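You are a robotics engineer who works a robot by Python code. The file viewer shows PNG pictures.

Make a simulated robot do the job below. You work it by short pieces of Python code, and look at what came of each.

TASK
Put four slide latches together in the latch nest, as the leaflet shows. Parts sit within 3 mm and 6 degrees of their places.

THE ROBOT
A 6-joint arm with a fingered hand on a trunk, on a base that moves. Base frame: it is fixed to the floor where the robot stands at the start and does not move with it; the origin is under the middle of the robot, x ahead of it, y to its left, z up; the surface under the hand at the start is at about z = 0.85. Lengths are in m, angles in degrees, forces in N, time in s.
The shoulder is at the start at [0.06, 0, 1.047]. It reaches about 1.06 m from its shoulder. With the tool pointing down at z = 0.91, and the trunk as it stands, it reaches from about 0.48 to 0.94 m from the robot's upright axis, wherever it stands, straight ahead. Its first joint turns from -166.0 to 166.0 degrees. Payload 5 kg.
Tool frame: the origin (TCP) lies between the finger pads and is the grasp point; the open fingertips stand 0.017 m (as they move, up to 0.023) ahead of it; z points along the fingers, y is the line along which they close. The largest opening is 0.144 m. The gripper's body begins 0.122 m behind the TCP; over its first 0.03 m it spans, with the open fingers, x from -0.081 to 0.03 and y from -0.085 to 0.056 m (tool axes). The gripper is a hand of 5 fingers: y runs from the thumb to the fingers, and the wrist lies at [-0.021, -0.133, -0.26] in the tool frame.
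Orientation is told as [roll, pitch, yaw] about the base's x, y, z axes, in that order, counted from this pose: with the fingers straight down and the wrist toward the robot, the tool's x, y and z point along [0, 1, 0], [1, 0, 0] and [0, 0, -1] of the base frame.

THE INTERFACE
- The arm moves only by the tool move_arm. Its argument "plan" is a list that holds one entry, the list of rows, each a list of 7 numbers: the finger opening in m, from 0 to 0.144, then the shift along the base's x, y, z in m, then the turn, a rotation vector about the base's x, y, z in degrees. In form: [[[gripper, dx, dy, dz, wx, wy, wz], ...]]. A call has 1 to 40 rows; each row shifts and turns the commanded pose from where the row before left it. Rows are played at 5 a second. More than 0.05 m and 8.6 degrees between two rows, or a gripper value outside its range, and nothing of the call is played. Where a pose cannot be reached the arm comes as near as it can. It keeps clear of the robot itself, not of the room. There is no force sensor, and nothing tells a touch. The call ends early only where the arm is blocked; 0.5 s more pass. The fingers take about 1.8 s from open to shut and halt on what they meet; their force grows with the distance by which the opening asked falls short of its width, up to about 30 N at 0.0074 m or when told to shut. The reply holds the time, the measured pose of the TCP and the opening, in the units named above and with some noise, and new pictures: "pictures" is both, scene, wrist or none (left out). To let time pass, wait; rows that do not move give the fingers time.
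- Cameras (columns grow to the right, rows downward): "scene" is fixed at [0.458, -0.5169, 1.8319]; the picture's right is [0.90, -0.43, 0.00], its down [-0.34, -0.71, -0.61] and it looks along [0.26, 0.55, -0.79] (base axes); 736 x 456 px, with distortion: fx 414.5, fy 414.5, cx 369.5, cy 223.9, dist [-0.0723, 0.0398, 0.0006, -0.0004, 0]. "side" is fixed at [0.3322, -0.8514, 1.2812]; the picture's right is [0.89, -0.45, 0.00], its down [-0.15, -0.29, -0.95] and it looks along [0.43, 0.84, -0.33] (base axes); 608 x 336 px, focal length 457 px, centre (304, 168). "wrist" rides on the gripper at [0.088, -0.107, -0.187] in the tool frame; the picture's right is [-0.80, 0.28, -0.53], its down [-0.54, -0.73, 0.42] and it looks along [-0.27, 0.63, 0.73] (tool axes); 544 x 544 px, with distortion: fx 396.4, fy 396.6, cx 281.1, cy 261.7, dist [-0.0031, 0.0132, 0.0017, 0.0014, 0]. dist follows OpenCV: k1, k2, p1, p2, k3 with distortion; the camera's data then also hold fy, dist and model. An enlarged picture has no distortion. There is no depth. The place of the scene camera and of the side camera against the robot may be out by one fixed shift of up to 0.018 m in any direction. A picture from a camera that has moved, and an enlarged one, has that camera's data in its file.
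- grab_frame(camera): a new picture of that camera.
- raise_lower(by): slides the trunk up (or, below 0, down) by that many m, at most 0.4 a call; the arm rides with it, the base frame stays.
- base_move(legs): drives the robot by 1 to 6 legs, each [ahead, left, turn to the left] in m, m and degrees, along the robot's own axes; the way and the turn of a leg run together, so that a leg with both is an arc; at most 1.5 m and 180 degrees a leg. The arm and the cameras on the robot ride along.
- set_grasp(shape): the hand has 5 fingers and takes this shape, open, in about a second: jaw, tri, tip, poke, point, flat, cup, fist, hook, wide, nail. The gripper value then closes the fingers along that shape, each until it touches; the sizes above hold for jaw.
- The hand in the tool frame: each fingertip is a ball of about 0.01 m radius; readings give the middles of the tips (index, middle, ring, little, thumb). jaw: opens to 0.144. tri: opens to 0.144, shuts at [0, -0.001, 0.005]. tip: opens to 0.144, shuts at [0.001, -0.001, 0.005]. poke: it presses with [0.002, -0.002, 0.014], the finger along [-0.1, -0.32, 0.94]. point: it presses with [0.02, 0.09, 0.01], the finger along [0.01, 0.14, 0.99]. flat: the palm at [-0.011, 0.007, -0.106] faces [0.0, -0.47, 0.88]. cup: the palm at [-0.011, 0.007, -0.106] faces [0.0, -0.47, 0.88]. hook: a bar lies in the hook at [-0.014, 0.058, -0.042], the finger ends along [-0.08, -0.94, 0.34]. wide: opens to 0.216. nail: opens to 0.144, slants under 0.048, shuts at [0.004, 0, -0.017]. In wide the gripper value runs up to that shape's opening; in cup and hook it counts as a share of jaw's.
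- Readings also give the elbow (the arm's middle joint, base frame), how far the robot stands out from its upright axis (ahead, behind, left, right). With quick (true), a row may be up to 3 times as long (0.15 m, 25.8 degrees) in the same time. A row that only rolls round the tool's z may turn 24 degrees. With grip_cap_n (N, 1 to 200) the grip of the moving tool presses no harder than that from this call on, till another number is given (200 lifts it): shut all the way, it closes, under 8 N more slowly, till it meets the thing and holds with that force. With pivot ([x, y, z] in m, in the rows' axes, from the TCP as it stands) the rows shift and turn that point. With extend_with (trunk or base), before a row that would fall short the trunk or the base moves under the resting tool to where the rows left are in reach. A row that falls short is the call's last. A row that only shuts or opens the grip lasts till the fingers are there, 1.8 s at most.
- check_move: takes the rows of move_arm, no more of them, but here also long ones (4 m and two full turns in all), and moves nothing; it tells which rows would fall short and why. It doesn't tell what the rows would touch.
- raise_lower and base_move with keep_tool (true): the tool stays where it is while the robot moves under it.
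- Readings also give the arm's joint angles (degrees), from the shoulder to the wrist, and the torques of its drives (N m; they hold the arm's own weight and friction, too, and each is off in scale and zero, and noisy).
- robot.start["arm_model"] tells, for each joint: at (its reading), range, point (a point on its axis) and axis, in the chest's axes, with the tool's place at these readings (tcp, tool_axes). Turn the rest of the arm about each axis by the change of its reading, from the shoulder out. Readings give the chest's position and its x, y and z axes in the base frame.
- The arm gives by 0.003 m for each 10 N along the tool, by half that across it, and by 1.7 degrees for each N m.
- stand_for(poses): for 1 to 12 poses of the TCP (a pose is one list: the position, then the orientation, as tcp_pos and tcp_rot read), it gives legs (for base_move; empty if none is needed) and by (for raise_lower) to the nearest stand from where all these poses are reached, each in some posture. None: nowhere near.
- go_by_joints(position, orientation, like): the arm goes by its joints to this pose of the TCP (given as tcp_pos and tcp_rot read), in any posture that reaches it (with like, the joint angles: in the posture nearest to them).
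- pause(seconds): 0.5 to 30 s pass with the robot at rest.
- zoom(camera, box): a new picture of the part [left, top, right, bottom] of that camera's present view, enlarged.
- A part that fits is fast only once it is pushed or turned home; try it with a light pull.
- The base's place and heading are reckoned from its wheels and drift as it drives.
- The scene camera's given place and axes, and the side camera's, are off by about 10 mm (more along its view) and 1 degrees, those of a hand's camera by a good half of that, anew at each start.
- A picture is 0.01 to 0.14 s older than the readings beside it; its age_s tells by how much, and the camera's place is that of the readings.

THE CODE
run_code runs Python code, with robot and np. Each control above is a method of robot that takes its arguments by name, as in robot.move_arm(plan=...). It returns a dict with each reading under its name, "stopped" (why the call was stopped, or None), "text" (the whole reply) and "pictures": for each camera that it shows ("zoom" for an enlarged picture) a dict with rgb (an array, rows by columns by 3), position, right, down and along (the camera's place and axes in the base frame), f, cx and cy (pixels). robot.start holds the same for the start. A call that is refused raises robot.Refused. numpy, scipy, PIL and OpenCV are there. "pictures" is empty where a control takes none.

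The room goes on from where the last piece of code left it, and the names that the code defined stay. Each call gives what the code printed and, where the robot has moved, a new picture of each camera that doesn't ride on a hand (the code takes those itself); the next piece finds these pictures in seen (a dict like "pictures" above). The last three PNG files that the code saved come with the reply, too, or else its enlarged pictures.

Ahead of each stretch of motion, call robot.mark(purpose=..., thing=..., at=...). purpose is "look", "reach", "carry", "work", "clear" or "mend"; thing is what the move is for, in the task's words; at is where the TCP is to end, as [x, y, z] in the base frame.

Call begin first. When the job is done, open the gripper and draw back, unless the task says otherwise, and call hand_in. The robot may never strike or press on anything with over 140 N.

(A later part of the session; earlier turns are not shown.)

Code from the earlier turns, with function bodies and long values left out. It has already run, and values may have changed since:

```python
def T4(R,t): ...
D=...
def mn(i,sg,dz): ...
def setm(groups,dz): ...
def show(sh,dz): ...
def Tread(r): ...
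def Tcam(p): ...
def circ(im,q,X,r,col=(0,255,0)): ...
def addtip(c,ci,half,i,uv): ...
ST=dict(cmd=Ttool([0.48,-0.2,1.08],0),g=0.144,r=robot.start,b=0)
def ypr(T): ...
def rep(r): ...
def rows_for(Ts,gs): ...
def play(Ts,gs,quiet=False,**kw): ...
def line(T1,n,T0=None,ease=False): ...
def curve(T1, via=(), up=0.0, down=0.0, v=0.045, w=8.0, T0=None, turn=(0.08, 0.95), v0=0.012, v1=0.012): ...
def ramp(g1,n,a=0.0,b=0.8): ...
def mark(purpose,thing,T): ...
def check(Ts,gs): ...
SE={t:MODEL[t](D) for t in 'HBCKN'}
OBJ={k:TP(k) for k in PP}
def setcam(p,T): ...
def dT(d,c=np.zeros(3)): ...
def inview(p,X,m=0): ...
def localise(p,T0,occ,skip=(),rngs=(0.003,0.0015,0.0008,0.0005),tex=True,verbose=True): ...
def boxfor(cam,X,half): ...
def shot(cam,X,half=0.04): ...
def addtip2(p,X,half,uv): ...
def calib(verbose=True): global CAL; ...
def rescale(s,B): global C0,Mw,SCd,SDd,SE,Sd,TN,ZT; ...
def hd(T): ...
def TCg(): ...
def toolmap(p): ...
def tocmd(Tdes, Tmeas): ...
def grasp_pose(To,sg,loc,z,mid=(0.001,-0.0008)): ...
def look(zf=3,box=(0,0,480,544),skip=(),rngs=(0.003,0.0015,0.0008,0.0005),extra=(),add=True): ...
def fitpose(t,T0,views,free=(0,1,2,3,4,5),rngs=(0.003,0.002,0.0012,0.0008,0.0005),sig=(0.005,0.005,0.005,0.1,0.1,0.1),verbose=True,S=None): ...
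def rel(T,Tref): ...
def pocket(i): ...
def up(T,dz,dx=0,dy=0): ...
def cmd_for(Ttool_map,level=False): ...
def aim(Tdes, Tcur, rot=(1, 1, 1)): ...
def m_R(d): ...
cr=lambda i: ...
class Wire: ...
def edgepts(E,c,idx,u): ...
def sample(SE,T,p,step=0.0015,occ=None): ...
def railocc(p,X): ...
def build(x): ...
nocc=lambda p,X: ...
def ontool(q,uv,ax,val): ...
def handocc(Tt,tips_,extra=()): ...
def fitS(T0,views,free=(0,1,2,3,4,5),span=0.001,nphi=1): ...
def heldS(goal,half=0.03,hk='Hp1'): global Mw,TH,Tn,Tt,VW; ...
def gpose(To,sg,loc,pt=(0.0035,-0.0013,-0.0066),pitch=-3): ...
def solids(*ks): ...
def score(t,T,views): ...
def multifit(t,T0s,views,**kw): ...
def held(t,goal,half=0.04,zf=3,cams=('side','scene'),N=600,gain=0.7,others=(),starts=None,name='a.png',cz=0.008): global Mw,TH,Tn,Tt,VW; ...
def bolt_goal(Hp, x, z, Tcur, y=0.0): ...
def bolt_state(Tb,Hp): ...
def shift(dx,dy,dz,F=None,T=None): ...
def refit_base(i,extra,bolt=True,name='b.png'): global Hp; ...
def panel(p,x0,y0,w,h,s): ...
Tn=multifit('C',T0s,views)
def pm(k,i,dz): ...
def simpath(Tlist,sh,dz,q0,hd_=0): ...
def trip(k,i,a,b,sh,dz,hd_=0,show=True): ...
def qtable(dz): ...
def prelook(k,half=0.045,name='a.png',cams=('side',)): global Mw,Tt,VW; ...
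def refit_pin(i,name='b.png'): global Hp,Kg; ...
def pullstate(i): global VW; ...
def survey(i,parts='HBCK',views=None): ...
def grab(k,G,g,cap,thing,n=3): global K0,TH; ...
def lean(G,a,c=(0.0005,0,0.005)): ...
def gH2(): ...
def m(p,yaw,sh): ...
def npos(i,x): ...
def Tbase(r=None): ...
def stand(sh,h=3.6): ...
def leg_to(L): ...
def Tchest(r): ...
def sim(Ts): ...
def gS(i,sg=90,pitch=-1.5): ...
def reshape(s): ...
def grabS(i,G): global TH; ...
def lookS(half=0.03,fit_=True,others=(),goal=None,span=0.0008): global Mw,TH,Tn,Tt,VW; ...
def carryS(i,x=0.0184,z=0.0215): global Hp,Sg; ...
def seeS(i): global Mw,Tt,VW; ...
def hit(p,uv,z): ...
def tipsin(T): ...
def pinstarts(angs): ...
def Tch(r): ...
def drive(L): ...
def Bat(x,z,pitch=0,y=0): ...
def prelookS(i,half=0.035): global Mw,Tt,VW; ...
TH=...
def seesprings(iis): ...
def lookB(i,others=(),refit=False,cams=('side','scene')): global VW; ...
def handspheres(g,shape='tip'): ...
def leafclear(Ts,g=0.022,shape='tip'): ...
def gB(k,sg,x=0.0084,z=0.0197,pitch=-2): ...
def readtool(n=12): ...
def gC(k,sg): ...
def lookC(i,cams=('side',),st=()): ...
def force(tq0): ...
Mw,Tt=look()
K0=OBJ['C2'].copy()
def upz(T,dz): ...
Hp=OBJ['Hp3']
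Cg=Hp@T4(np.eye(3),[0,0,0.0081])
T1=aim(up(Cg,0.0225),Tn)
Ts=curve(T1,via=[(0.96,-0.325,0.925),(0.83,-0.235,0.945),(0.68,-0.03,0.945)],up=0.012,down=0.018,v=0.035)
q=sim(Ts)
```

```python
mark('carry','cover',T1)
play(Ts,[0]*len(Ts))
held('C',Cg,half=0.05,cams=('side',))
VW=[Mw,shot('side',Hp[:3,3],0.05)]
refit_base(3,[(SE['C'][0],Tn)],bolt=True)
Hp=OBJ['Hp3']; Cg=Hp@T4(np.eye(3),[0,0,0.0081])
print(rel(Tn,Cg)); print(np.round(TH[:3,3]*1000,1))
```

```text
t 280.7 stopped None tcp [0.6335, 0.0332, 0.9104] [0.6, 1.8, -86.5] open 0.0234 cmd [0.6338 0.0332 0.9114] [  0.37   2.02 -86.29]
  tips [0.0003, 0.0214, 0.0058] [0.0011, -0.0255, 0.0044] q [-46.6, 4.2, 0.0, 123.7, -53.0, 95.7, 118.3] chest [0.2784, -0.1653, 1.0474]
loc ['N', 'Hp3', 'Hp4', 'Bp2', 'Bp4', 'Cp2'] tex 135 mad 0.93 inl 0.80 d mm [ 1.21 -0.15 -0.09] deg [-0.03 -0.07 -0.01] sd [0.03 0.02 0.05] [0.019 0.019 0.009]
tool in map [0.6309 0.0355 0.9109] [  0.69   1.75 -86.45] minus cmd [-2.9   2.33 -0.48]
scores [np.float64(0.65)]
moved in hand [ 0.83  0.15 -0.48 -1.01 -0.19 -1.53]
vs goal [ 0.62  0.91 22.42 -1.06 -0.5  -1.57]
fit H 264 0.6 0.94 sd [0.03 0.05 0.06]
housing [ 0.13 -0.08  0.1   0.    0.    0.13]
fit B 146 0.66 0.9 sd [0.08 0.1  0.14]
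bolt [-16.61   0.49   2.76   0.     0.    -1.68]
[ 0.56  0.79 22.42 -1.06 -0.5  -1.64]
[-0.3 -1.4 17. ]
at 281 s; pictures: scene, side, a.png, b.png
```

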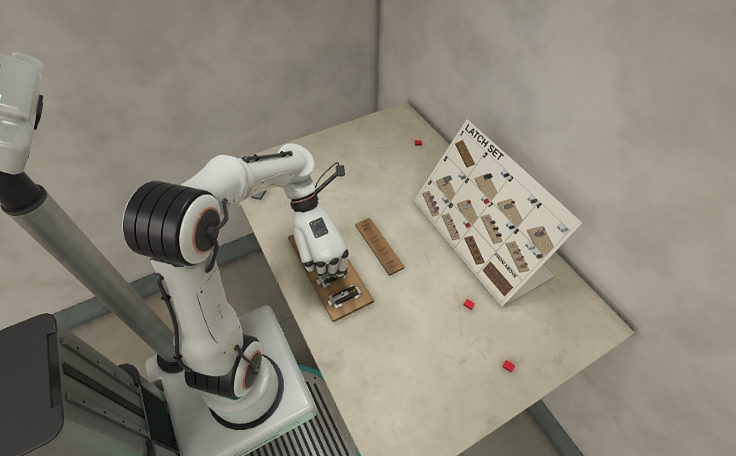

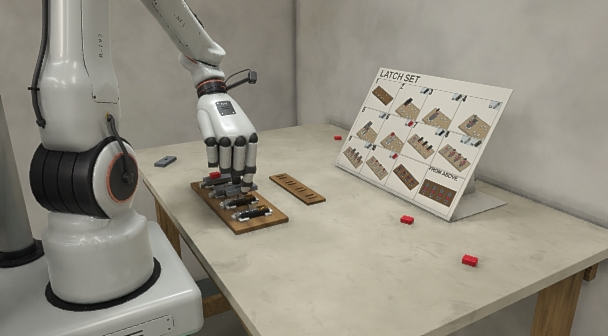

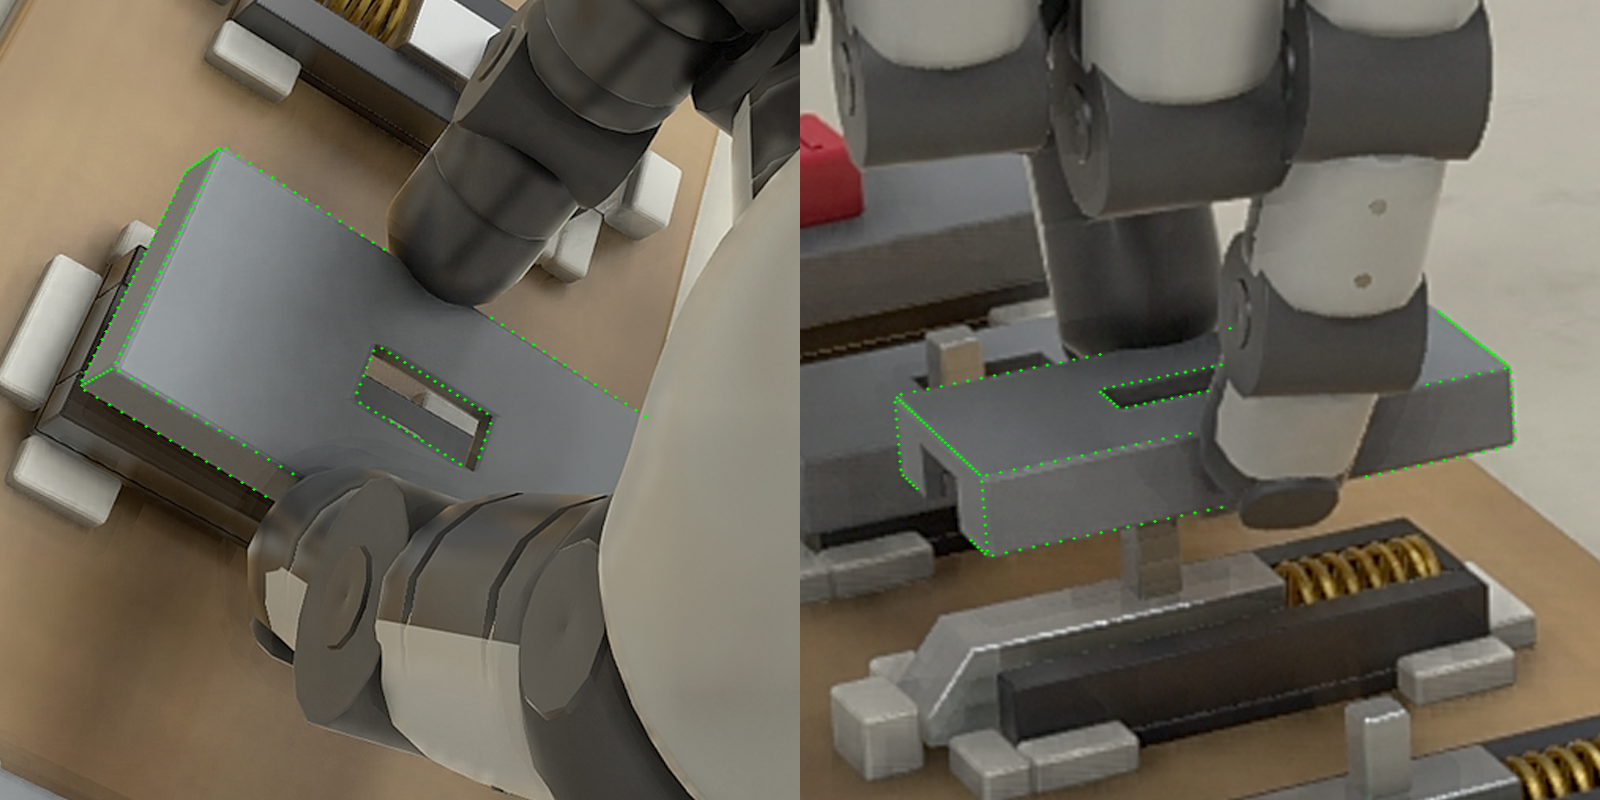

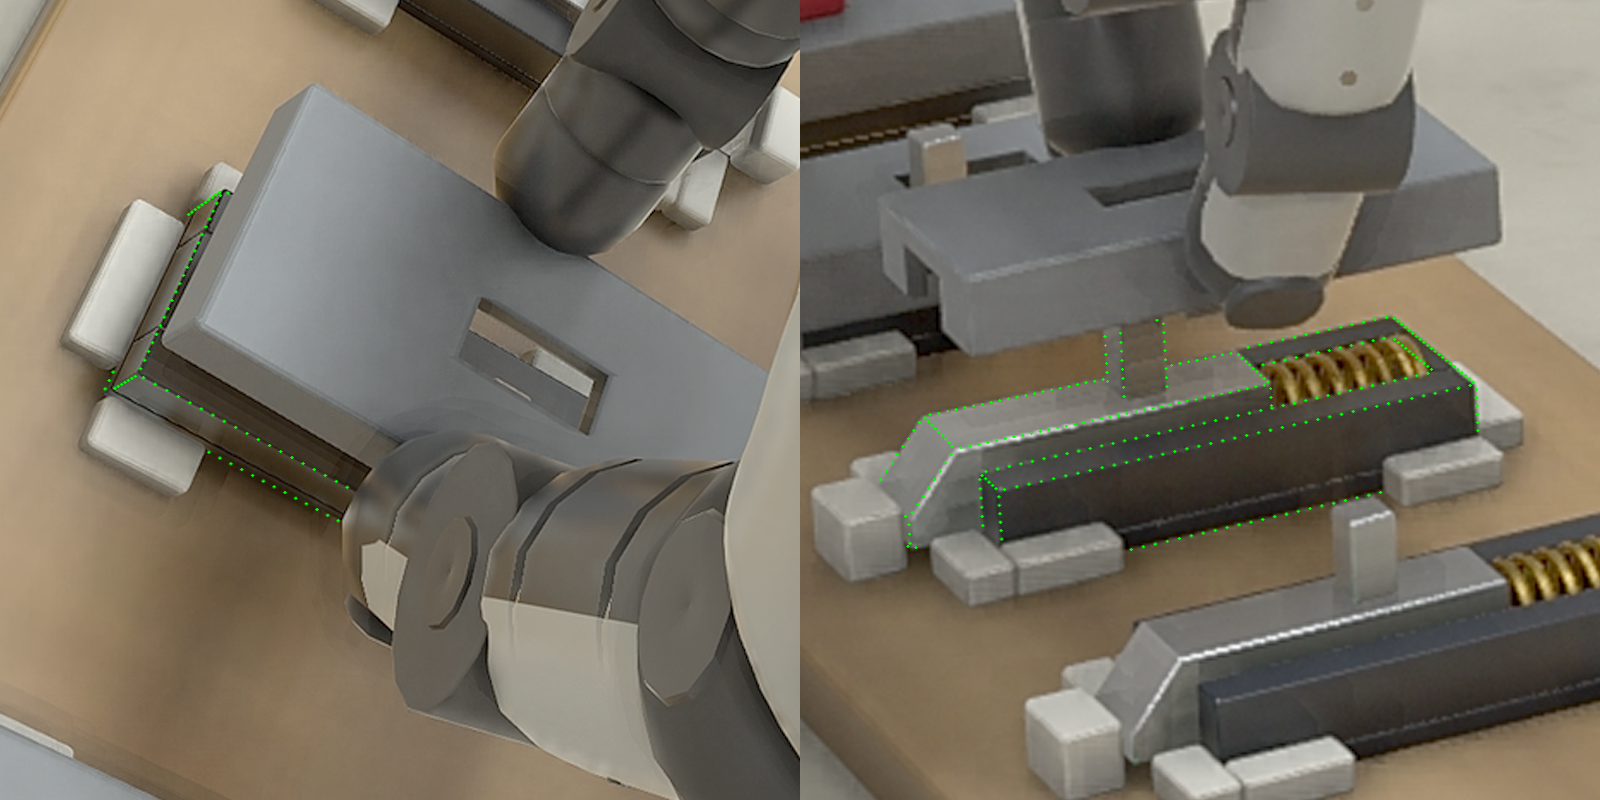

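```python
print({k:v for k,v in D.items()} if isinstance(D,dict) else D)
T1=aim(up(Cg,0.0107),Tn)
print(np.round(T1[:3,3]-ST['cmd'][:3,3],4),np.round(ypr(T1),2))
mark('carry','cover',T1)
Ts=line(T1,2); play(Ts,[0]*2)
lookC(3)
```

```text
{'HL': np.float64(0.06397353051981508), 'HW': np.float64(0.025859218067513293), 'HH': np.float64(0.011935604058311738), 'Hc': np.float64(0.013035183221250633), 'Hfl': np.float64(0.0027568650889823443), 'Hrw': np.float64(0.003040823055405667), 'BL': np.float64(0.047971414652310335), 'BW': np.float64(0.011734665068500915), 'BH': np.float64(0.012207776212290267), 'Bcl': np.float64(0.006527506376569858), 'Bch': np.float64(0.004249222720830319), 'Bpx': np.float64(0.008529842895221077), 'Bpw': np.float64(0.005899439309299746), 'Bph': np.float64(0.022491285483804694), 'CL': np.float64(0.07000819077502063), 'CW': np.float64(0.031924785641441446), 'CH': np.float64(0.010875820591654185), 'Cs0': np.float64(-0.012500536046073313), 'Cs1': np.float64(0.0059534638653808356), 'Csw': np.float64(0.007688329338300837), 'KL': np.float64(0.02361911629501332), 'KW': np.float64(0.017734585430632957), 'KH': np.float64(0.010596299849515439), 'Np': np.float64(0.0700463247637194), 'Na0': np.float64(0.018736068686522802), 'Na1': np.float64(0.03230199645860018), 'Nw': np.float64(0.013474647474691836), 'Nw2': np.float64(0.020040547320374306), 'Nh': np.float64(0.005098012755131817), 'Nl': np.float64(0.03273856308167387), 'Nl2': np.float64(0.03970356993853044), 'Nf0': np.float64(0.007543516897218684), 'Nf1': np.float64(0.020012749173180005), 'Nrw': np.float64(0.009987118095778999), 'Ns0': np.float64(-0.04916104170107587), 'Ns1': np.float64(-0.04142504116100293), 'Nsw': np.float64(0.0059904677200917035), 'Nsh': np.float64(0.009039822592524723), 'Nx0': np.float64(-0.059761106495769774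), 'Nx1': np.float64(0.05968410317782716), 'Ny': np.float64(0.14990674954337657), 'Nt': np.float64(0.011864250954431358), 'Rp': np.float64(0.05004621036392946), 'Rl': np.float64(0.010904302108660944), 'Rw': np.float64(0.006215948689922167), 'Rw2': np.float64(0.009180929127619985), 'Rh': np.float64(0.00352861963322797), 'Rx': np.float64(0.024998477072508244), 'Ry': np.float64(0.10009474072236557), 'Rt': np.float64(0.007903863609497344)}
[-0.0003 -0.0011 -0.0118] [ -0.11   3.09 -84.66]
t 282.2 stopped None tcp [0.6329, 0.0295, 0.8976] [0.0, 2.9, -85.1] open 0.0248 cmd [0.6336 0.032  0.8996] [ -0.11   3.09 -84.66]
  tips [0.0003, 0.0214, 0.0058] [0.0013, -0.0261, 0.0036] q [-45.8, 4.3, 0.0, 125.2, -51.5, 91.9, 118.4] chest [0.2784, -0.1653, 1.0474]
loc ['N', 'Hp3', 'Hp4', 'Bp2', 'Bp4', 'Cp2'] tex 122 mad 0.92 inl 0.79 d mm [ 0.89  1.02 -0.03] deg [-0.07  0.06  0.03] sd [0.02 0.02 0.05] [0.018 0.017 0.008]
tool in map [0.6307 0.0336 0.8981] [ -0.02   2.91 -85.05] minus cmd [-2.87  1.54 -1.54]
scores [np.float64(0.64)]
moved in hand [-0.2   0.15  0.32  1.29 -0.02  0.79]
vs goal [-0.29 -0.62  9.96  1.37  0.22  0.57]
TH [ -0.47  -1.57  16.71 178.46  -0.17   0.57]
at 282 s; pictures: scene, side, a.png
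```

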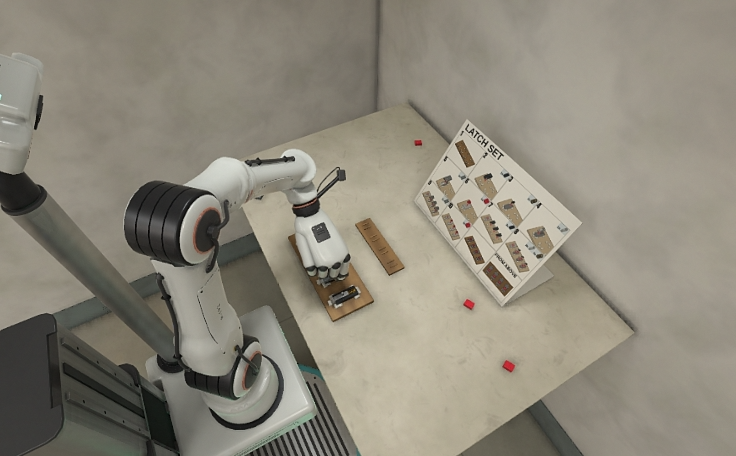

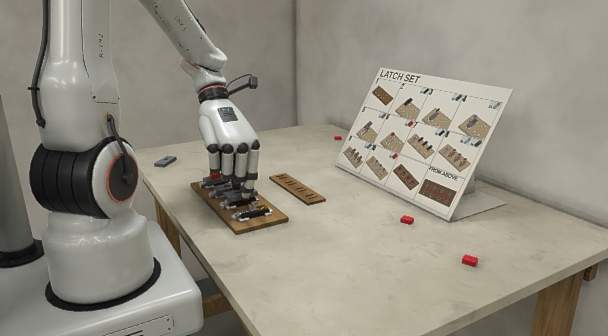

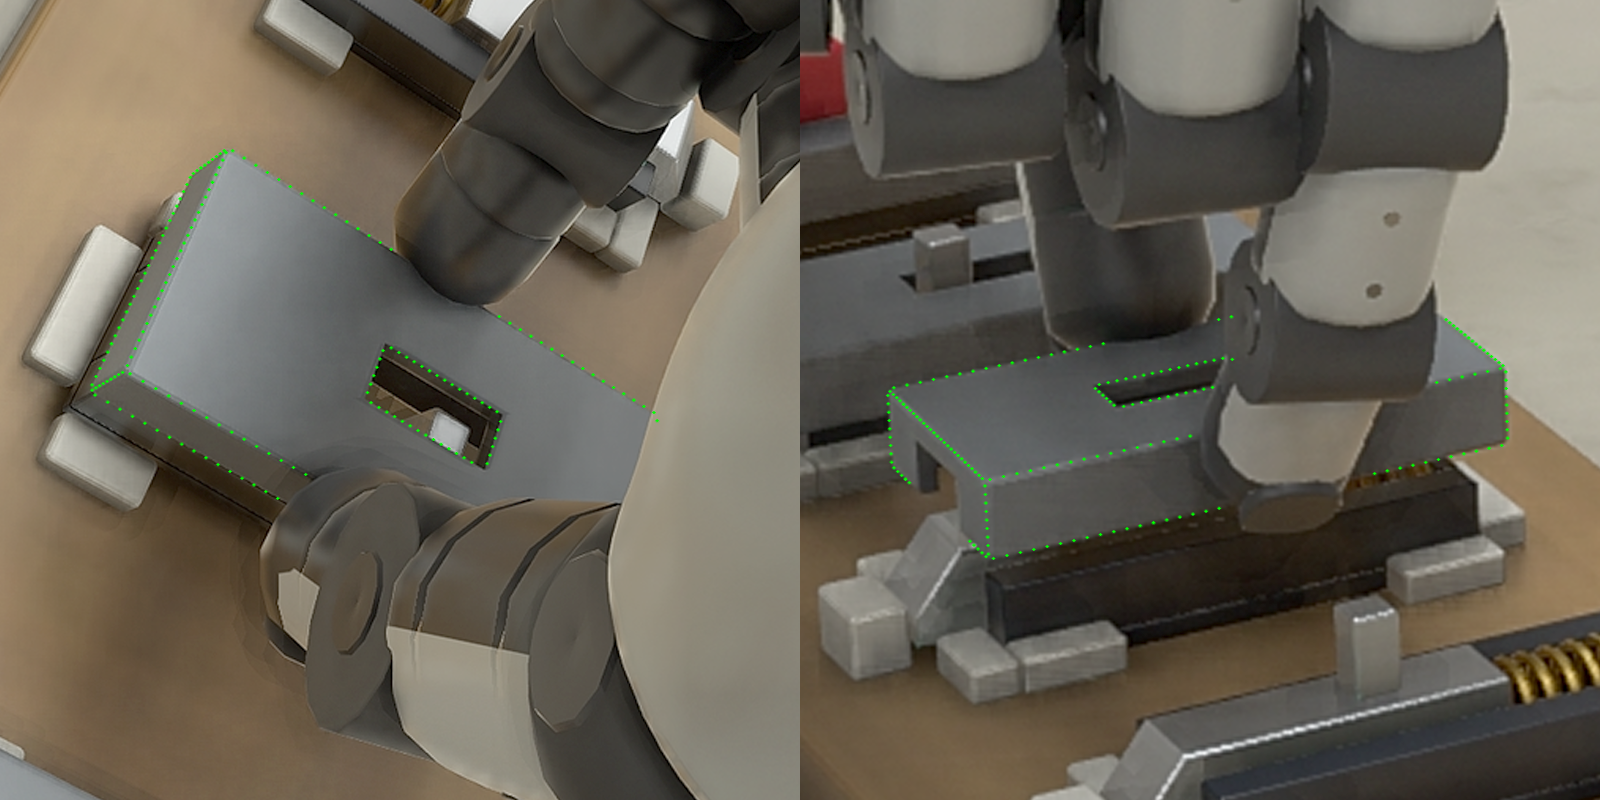

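```python
T1=aim(up(Cg,0.005),Tn,rot=(0.55,0.5,0.6))
print(np.round((T1[:3,3]-ST['cmd'][:3,3])*1000,2),np.round(ypr(T1),2))
Tm=T1.copy(); Tm[2,3]=ST['cmd'][2,3]-0.0012
mark('carry','cover',T1)
play([Tm,T1],[0]*2)
lookC(3)
tq0=np.array(ST['r']['torques'] if 'torques' in ST['r'] else 0); print(list(ST['r'].keys()))
```

```text
[ 0.18  0.85 -4.93] [ -0.01   2.34 -85.  ]
t 283.1 stopped None tcp [0.6348, 0.0318, 0.8939] [0.1, 2.2, -85.1] open 0.0248 cmd [0.6337 0.0329 0.8947] [ -0.01   2.34 -85.  ]
  tips [0.0003, 0.0214, 0.0058] [0.0004, -0.0264, 0.0042] q [-46.2, 5.4, 0.0, 125.0, -51.9, 91.8, 119.2] chest [0.2784, -0.1653, 1.0474]
loc ['N', 'Hp3', 'Hp4', 'Bp2', 'Bp4', 'Bp3', 'Cp2'] tex 72 mad 1.10 inl 0.75 d mm [ 1.83 -0.58  0.09] deg [ 0.11 -0.01 -0.06] sd [0.03 0.02 0.05] [0.024 0.025 0.011]
tool in map [0.6317 0.034  0.8937] [  0.15   2.16 -85.07] minus cmd [-2.04  1.16 -0.98]
scores [np.float64(0.63)]
moved in hand [-0.55 -0.06 -0.04  0.03  2.54  0.13]
vs goal [ 0.26 -0.5   5.52  0.65  2.58  0.7 ]
TH [ -1.03  -1.52  16.75 178.49  -2.72   0.5 ]
['stopped', 'text', 'time_s', 'tcp_pos', 'tcp_rot', 'opening', 'shape', 'fingertips', 'joint angles', 'joint torques', 'elbow', "joints allow a turn about the tool's z of", 'trunk travel left (down, up)', 'robot x, y, heading', 'stands out', 'chest position', 'chest axes', 'pictures']
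at 283 s; pictures: scene, side, a.png
```

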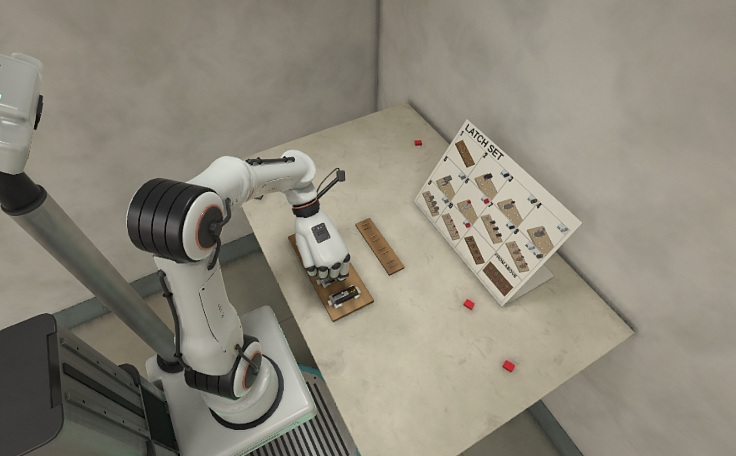

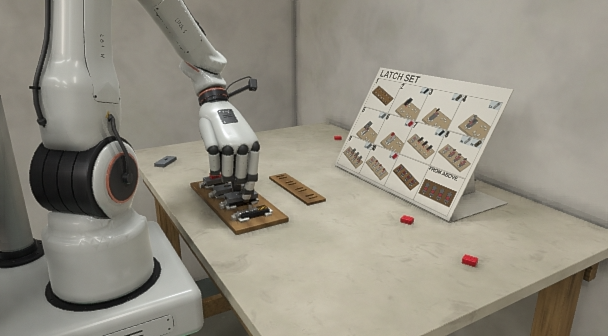

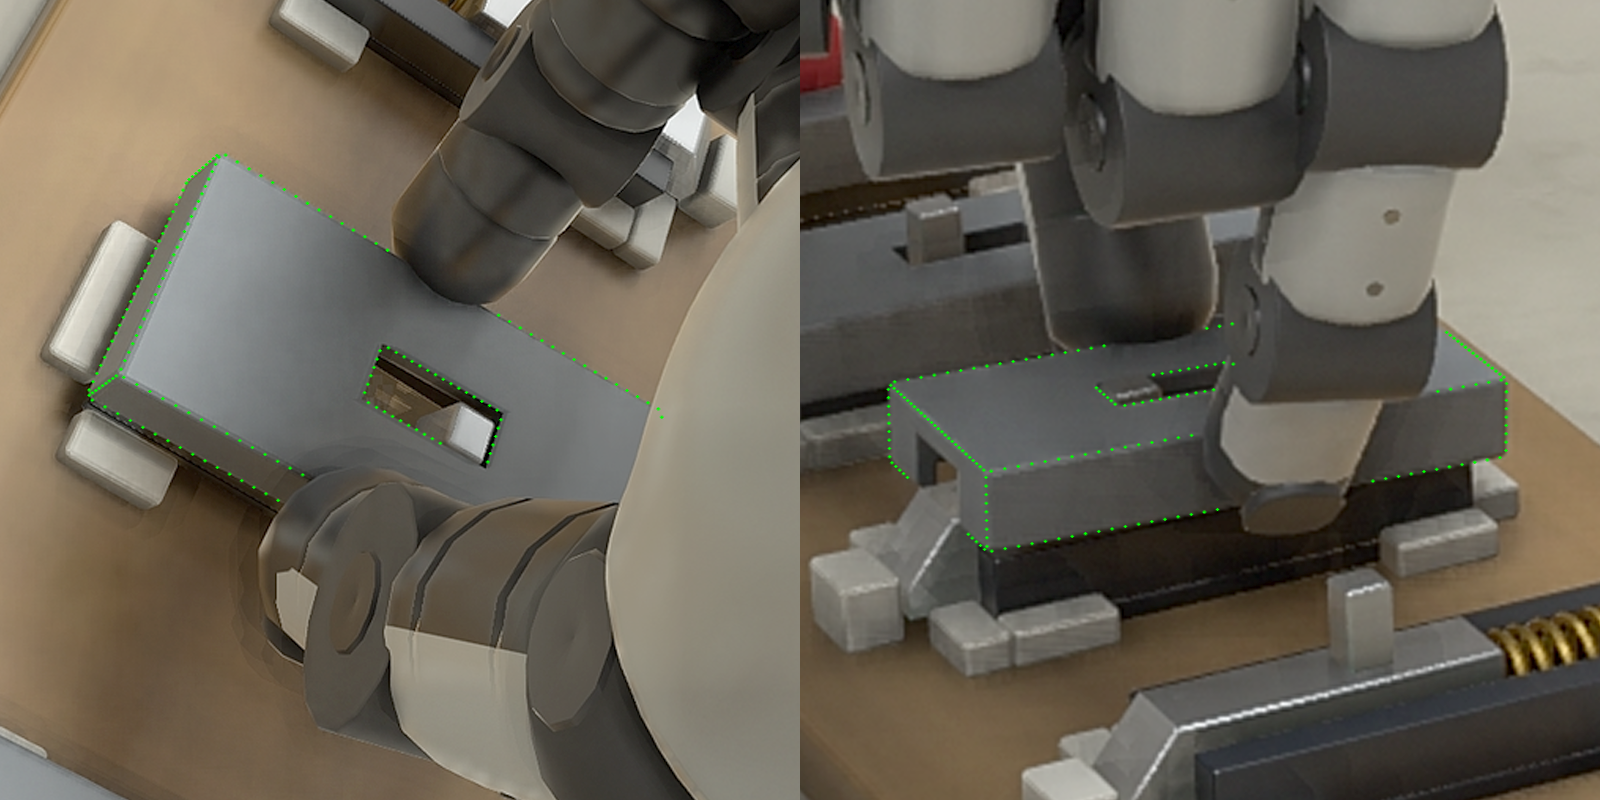

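```python
tq0=np.array(ST['r']['joint torques'])
from scipy.spatial.transform import Rotation as Rot
Tdes=Cg@T4(Rot.from_euler('z',-0.25,degrees=True).as_matrix(),[0.0001,0.0001,0.0052])
T1=aim(Tdes,Tn,rot=(0.5,0.0,1.0))
print(np.round((T1[:3,3]-ST['cmd'][:3,3])*1000,2),np.round(ypr(T1),2))
mark('carry','cover',T1)
play([T1],[0])
lookC(3)
```

```text
[-0.24  0.66 -0.31] [ -0.02   2.02 -85.94]
t 283.6 stopped None tcp [0.6345, 0.0331, 0.893] [0.0, 2.0, -86.1] open 0.0248 cmd [0.6335 0.0335 0.8944] [ -0.02   2.02 -85.94]
  tips [0.0003, 0.0214, 0.0058] [0.0004, -0.0264, 0.0042] q [-46.2, 5.9, 0.0, 124.5, -51.6, 92.4, 119.7] chest [0.2785, -0.1652, 1.0474]
loc ['N', 'Hp3', 'Hp4', 'Bp2', 'Bp4', 'Bp3', 'Cp2'] tex 118 mad 0.82 inl 0.81 d mm [0.14 0.15 0.36] deg [ 0.02 -0.08  0.07] sd [0.02 0.02 0.04] [0.02  0.02  0.009]
tool in map [0.6316 0.0355 0.8934] [  0.09   2.1  -86.09] minus cmd [-1.85  1.96 -0.99]
scores [np.float64(0.67)]
moved in hand [ 0.46 -0.02 -0.04 -0.18 -2.47  0.06]
vs goal [ 0.78  0.95  5.15  0.42  0.17 -0.29]
TH [ -0.56  -1.5   16.81 178.31  -0.24   0.38]
at 284 s; pictures: scene, side, a.png
```

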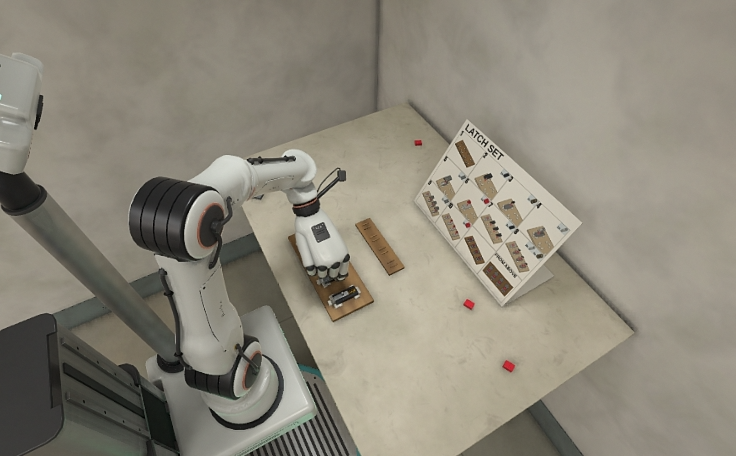

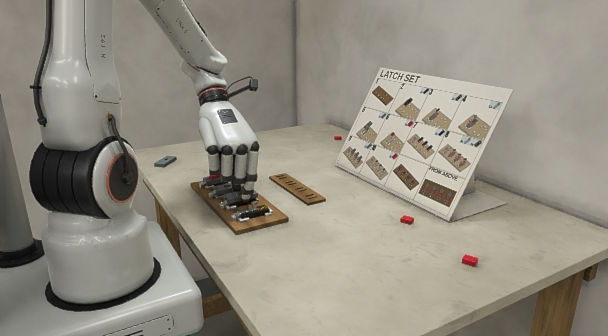

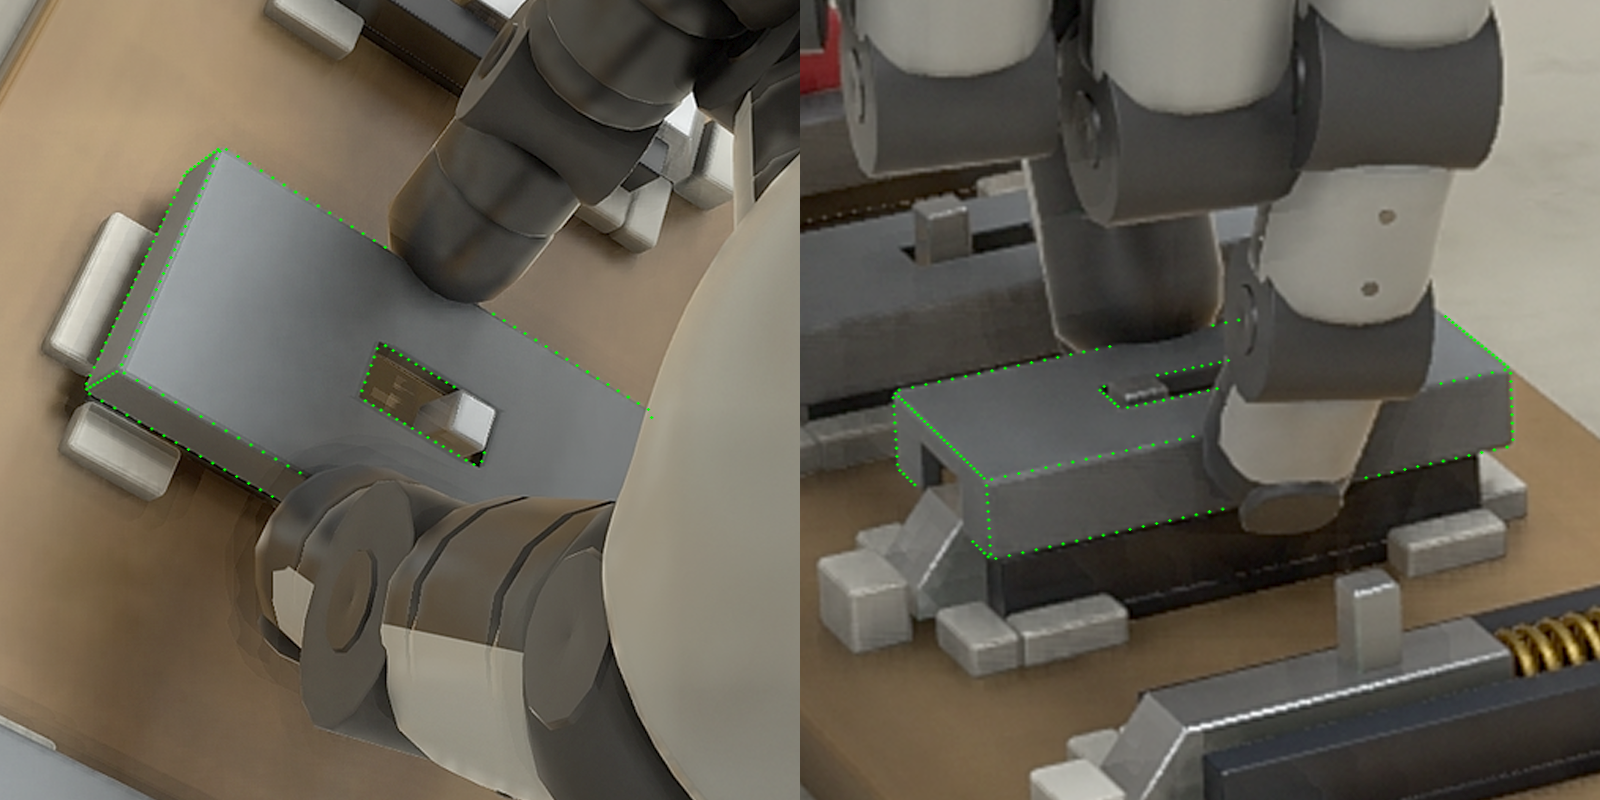

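```python
T1=ST['cmd'].copy(); T1[:3,3]+=np.array([-0.0005,-0.0006,-0.0006])
T2=upz(T1,-0.0022)
mark('carry','cover',T2)
play([T1,T2],[0,0])
lookC(3); print(force(tq0))
```

```text
t 284.3 stopped None tcp [0.6325, 0.0322, 0.8899] [0.0, 2.0, -86.1] open 0.0248 cmd [0.633  0.0329 0.8916] [ -0.02   2.02 -85.94]
  tips [0.0003, 0.0214, 0.0058] [0.0004, -0.0264, 0.0042] q [-46.2, 5.9, 0.0, 124.8, -51.4, 91.9, 120.0] chest [0.2784, -0.1652, 1.0474]
loc ['N', 'Hp3', 'Hp4', 'Bp2', 'Bp4', 'Bp3', 'Cp2'] tex 100 mad 1.07 inl 0.78 d mm [ 1.1   0.89 -0.05] deg [-0.   -0.05 -0.1 ] sd [0.02 0.02 0.04] [0.021 0.021 0.01 ]
tool in map [0.6308 0.0347 0.8909] [  0.1    2.13 -86.05] minus cmd [-2.15  1.76 -0.67]
scores [np.float64(0.62)]
moved in hand [ 0.    0.02 -0.01  0.27 -0.06  0.03]
vs goal [-0.06  0.24  2.65  0.71  0.1  -0.22]
TH [ -0.56  -1.52  16.82 178.58  -0.18   0.35]
dtq [-0.65 -0.09  0.01 -0.07  0.17  0.02] force on hand [ 1.  -0.7 -0.5] z only -0.2
None
at 284 s; pictures: scene, side, a.png
```

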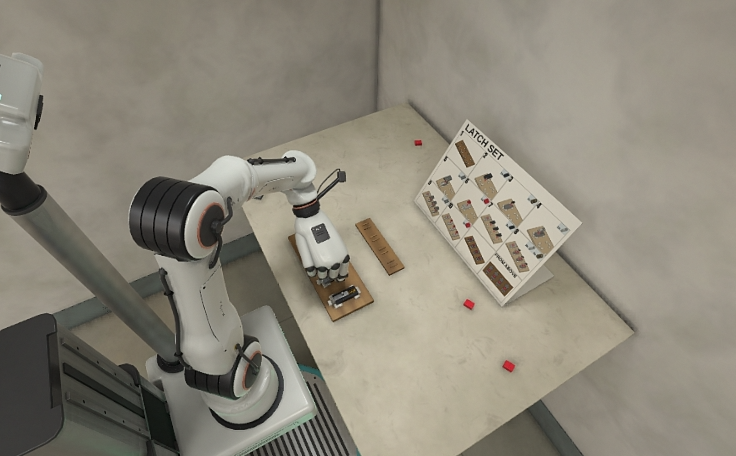

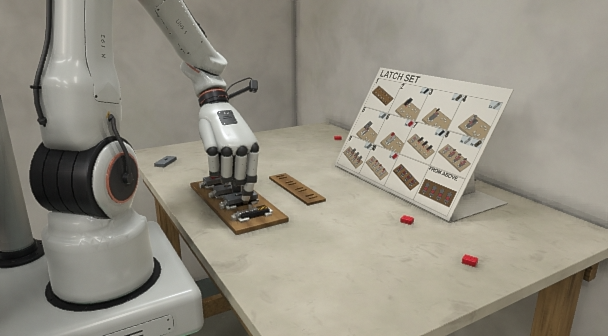

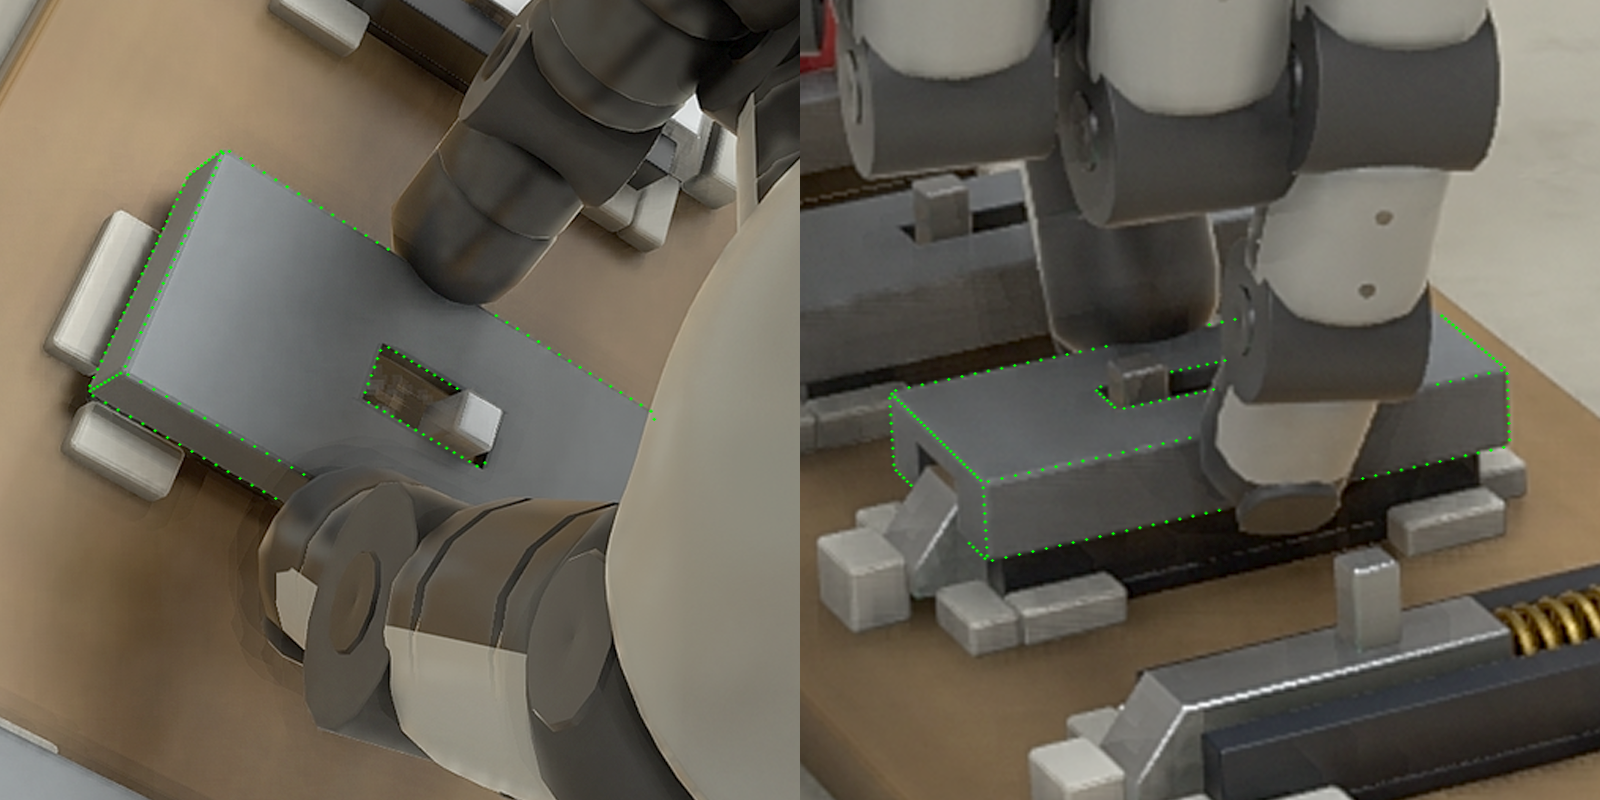

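```python
tq0=np.array(ST['r']['joint torques'])
T0=ST['cmd'].copy()
Ts=[upz(T0,-d) for d in (0.0025,0.005,0.0075)]
mark('work','cover',upz(T0,-0.0103))
play(Ts,[0]*3)
lookC(3); force(tq0)
```

```text
t 285.4 stopped None tcp [0.6343, 0.0329, 0.886] [0.2, 2.2, -86.2] open 0.0259 cmd [0.633  0.0329 0.8841] [ -0.02   2.02 -85.94]
  tips [0.0003, 0.0214, 0.0058] [0.0004, -0.0264, 0.0042] q [-46.2, 6.4, 0.0, 125.0, -51.2, 91.0, 120.8] chest [0.2781, -0.1654, 1.0475]
loc ['N', 'Hp4', 'Bp2', 'Bp4', 'Bp3', 'Cp2'] tex 136 mad 0.89 inl 0.80 d mm [0.42 0.81 1.2 ] deg [ 0.04  0.02 -0.07] sd [0.02 0.02 0.04] [0.018 0.019 0.009]
tool in map [0.6311 0.0347 0.8865] [  0.24   2.19 -86.14] minus cmd [-1.89  1.77  2.4 ]
scores [np.float64(0.6)]
moved in hand [-0.2  -0.11  1.7  -0.6   0.12  0.04]
vs goal [ 0.04  0.11 -0.08  0.18  0.08 -0.27]
TH [ -0.76  -1.46  15.12 177.99  -0.3    0.31]
dtq [-0.1   2.63  2.72  0.77 -0.62 -0.09] force on hand [0.7 0.2 8.2] z only 8.8
at 285 s; pictures: scene, side, a.png
```

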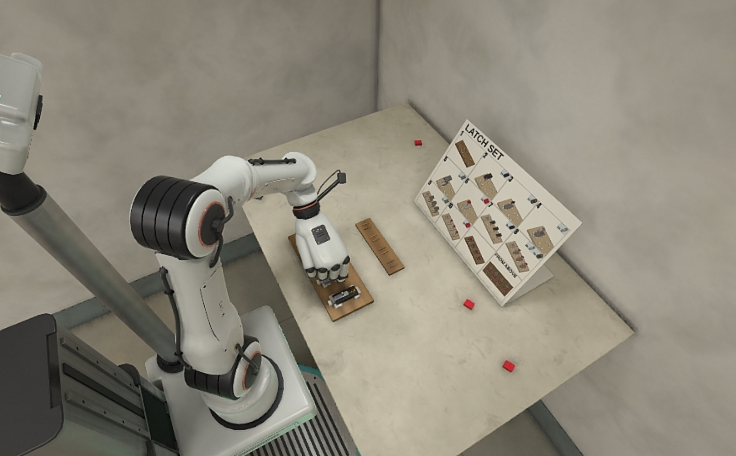

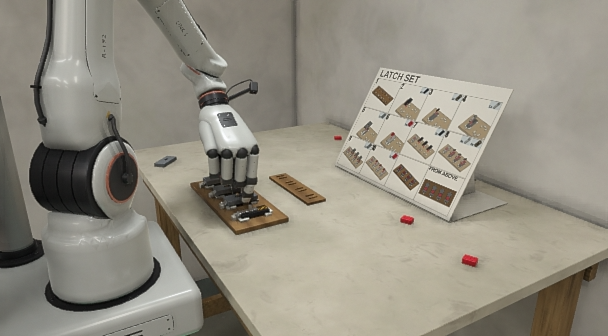

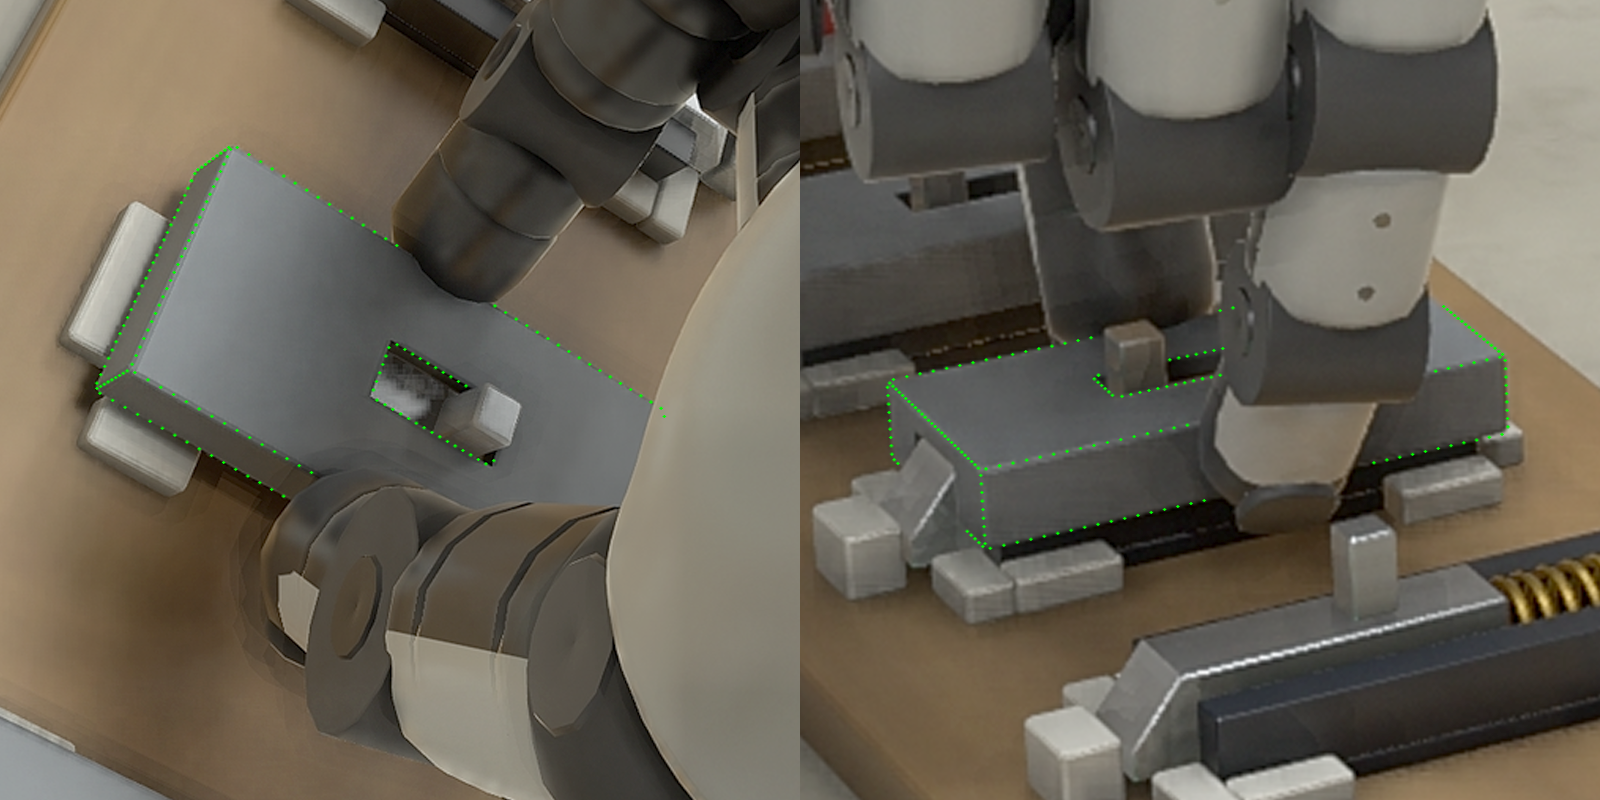

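```python
Ts=[upz(T0,-d) for d in (0.009,0.0105)]
play(Ts,[0]*2)
lookC(3); force(tq0)
```

```text
t 286.1 stopped None tcp [0.6344, 0.0324, 0.8856] [0.3, 2.2, -86.2] open 0.0263 cmd [0.633  0.0329 0.8811] [ -0.02   2.02 -85.94]
  tips [0.0003, 0.0214, 0.0058] [0.0004, -0.0264, 0.0042] q [-46.2, 6.5, 0.0, 125.0, -51.1, 90.8, 121.0] chest [0.278, -0.1655, 1.0475]
loc ['N', 'Hp4', 'Bp2', 'Bp4', 'Bp3', 'Cp2'] tex 98 mad 0.93 inl 0.79 d mm [ 0.59 -0.29 -1.31] deg [ 0.04 -0.   -0.05] sd [0.02 0.02 0.04] [0.023 0.024 0.009]
tool in map [0.6312 0.0348 0.8855] [  0.3    2.2  -86.16] minus cmd [-1.82  1.86  4.4 ]
scores [np.float64(0.6)]
moved in hand [-0.04  0.02  0.92  0.07  0.09  0.16]
vs goal [ 0.1   0.22 -0.15  0.25  0.11 -0.13]
TH [ -0.79  -1.51  14.19 178.06  -0.4    0.15]
dtq [ 0.1   4.3   3.77  1.17 -0.91 -0.19] force on hand [ 0.2  0.2 13.2] z only 13.4
at 286 s; pictures: scene, side, a.png
```

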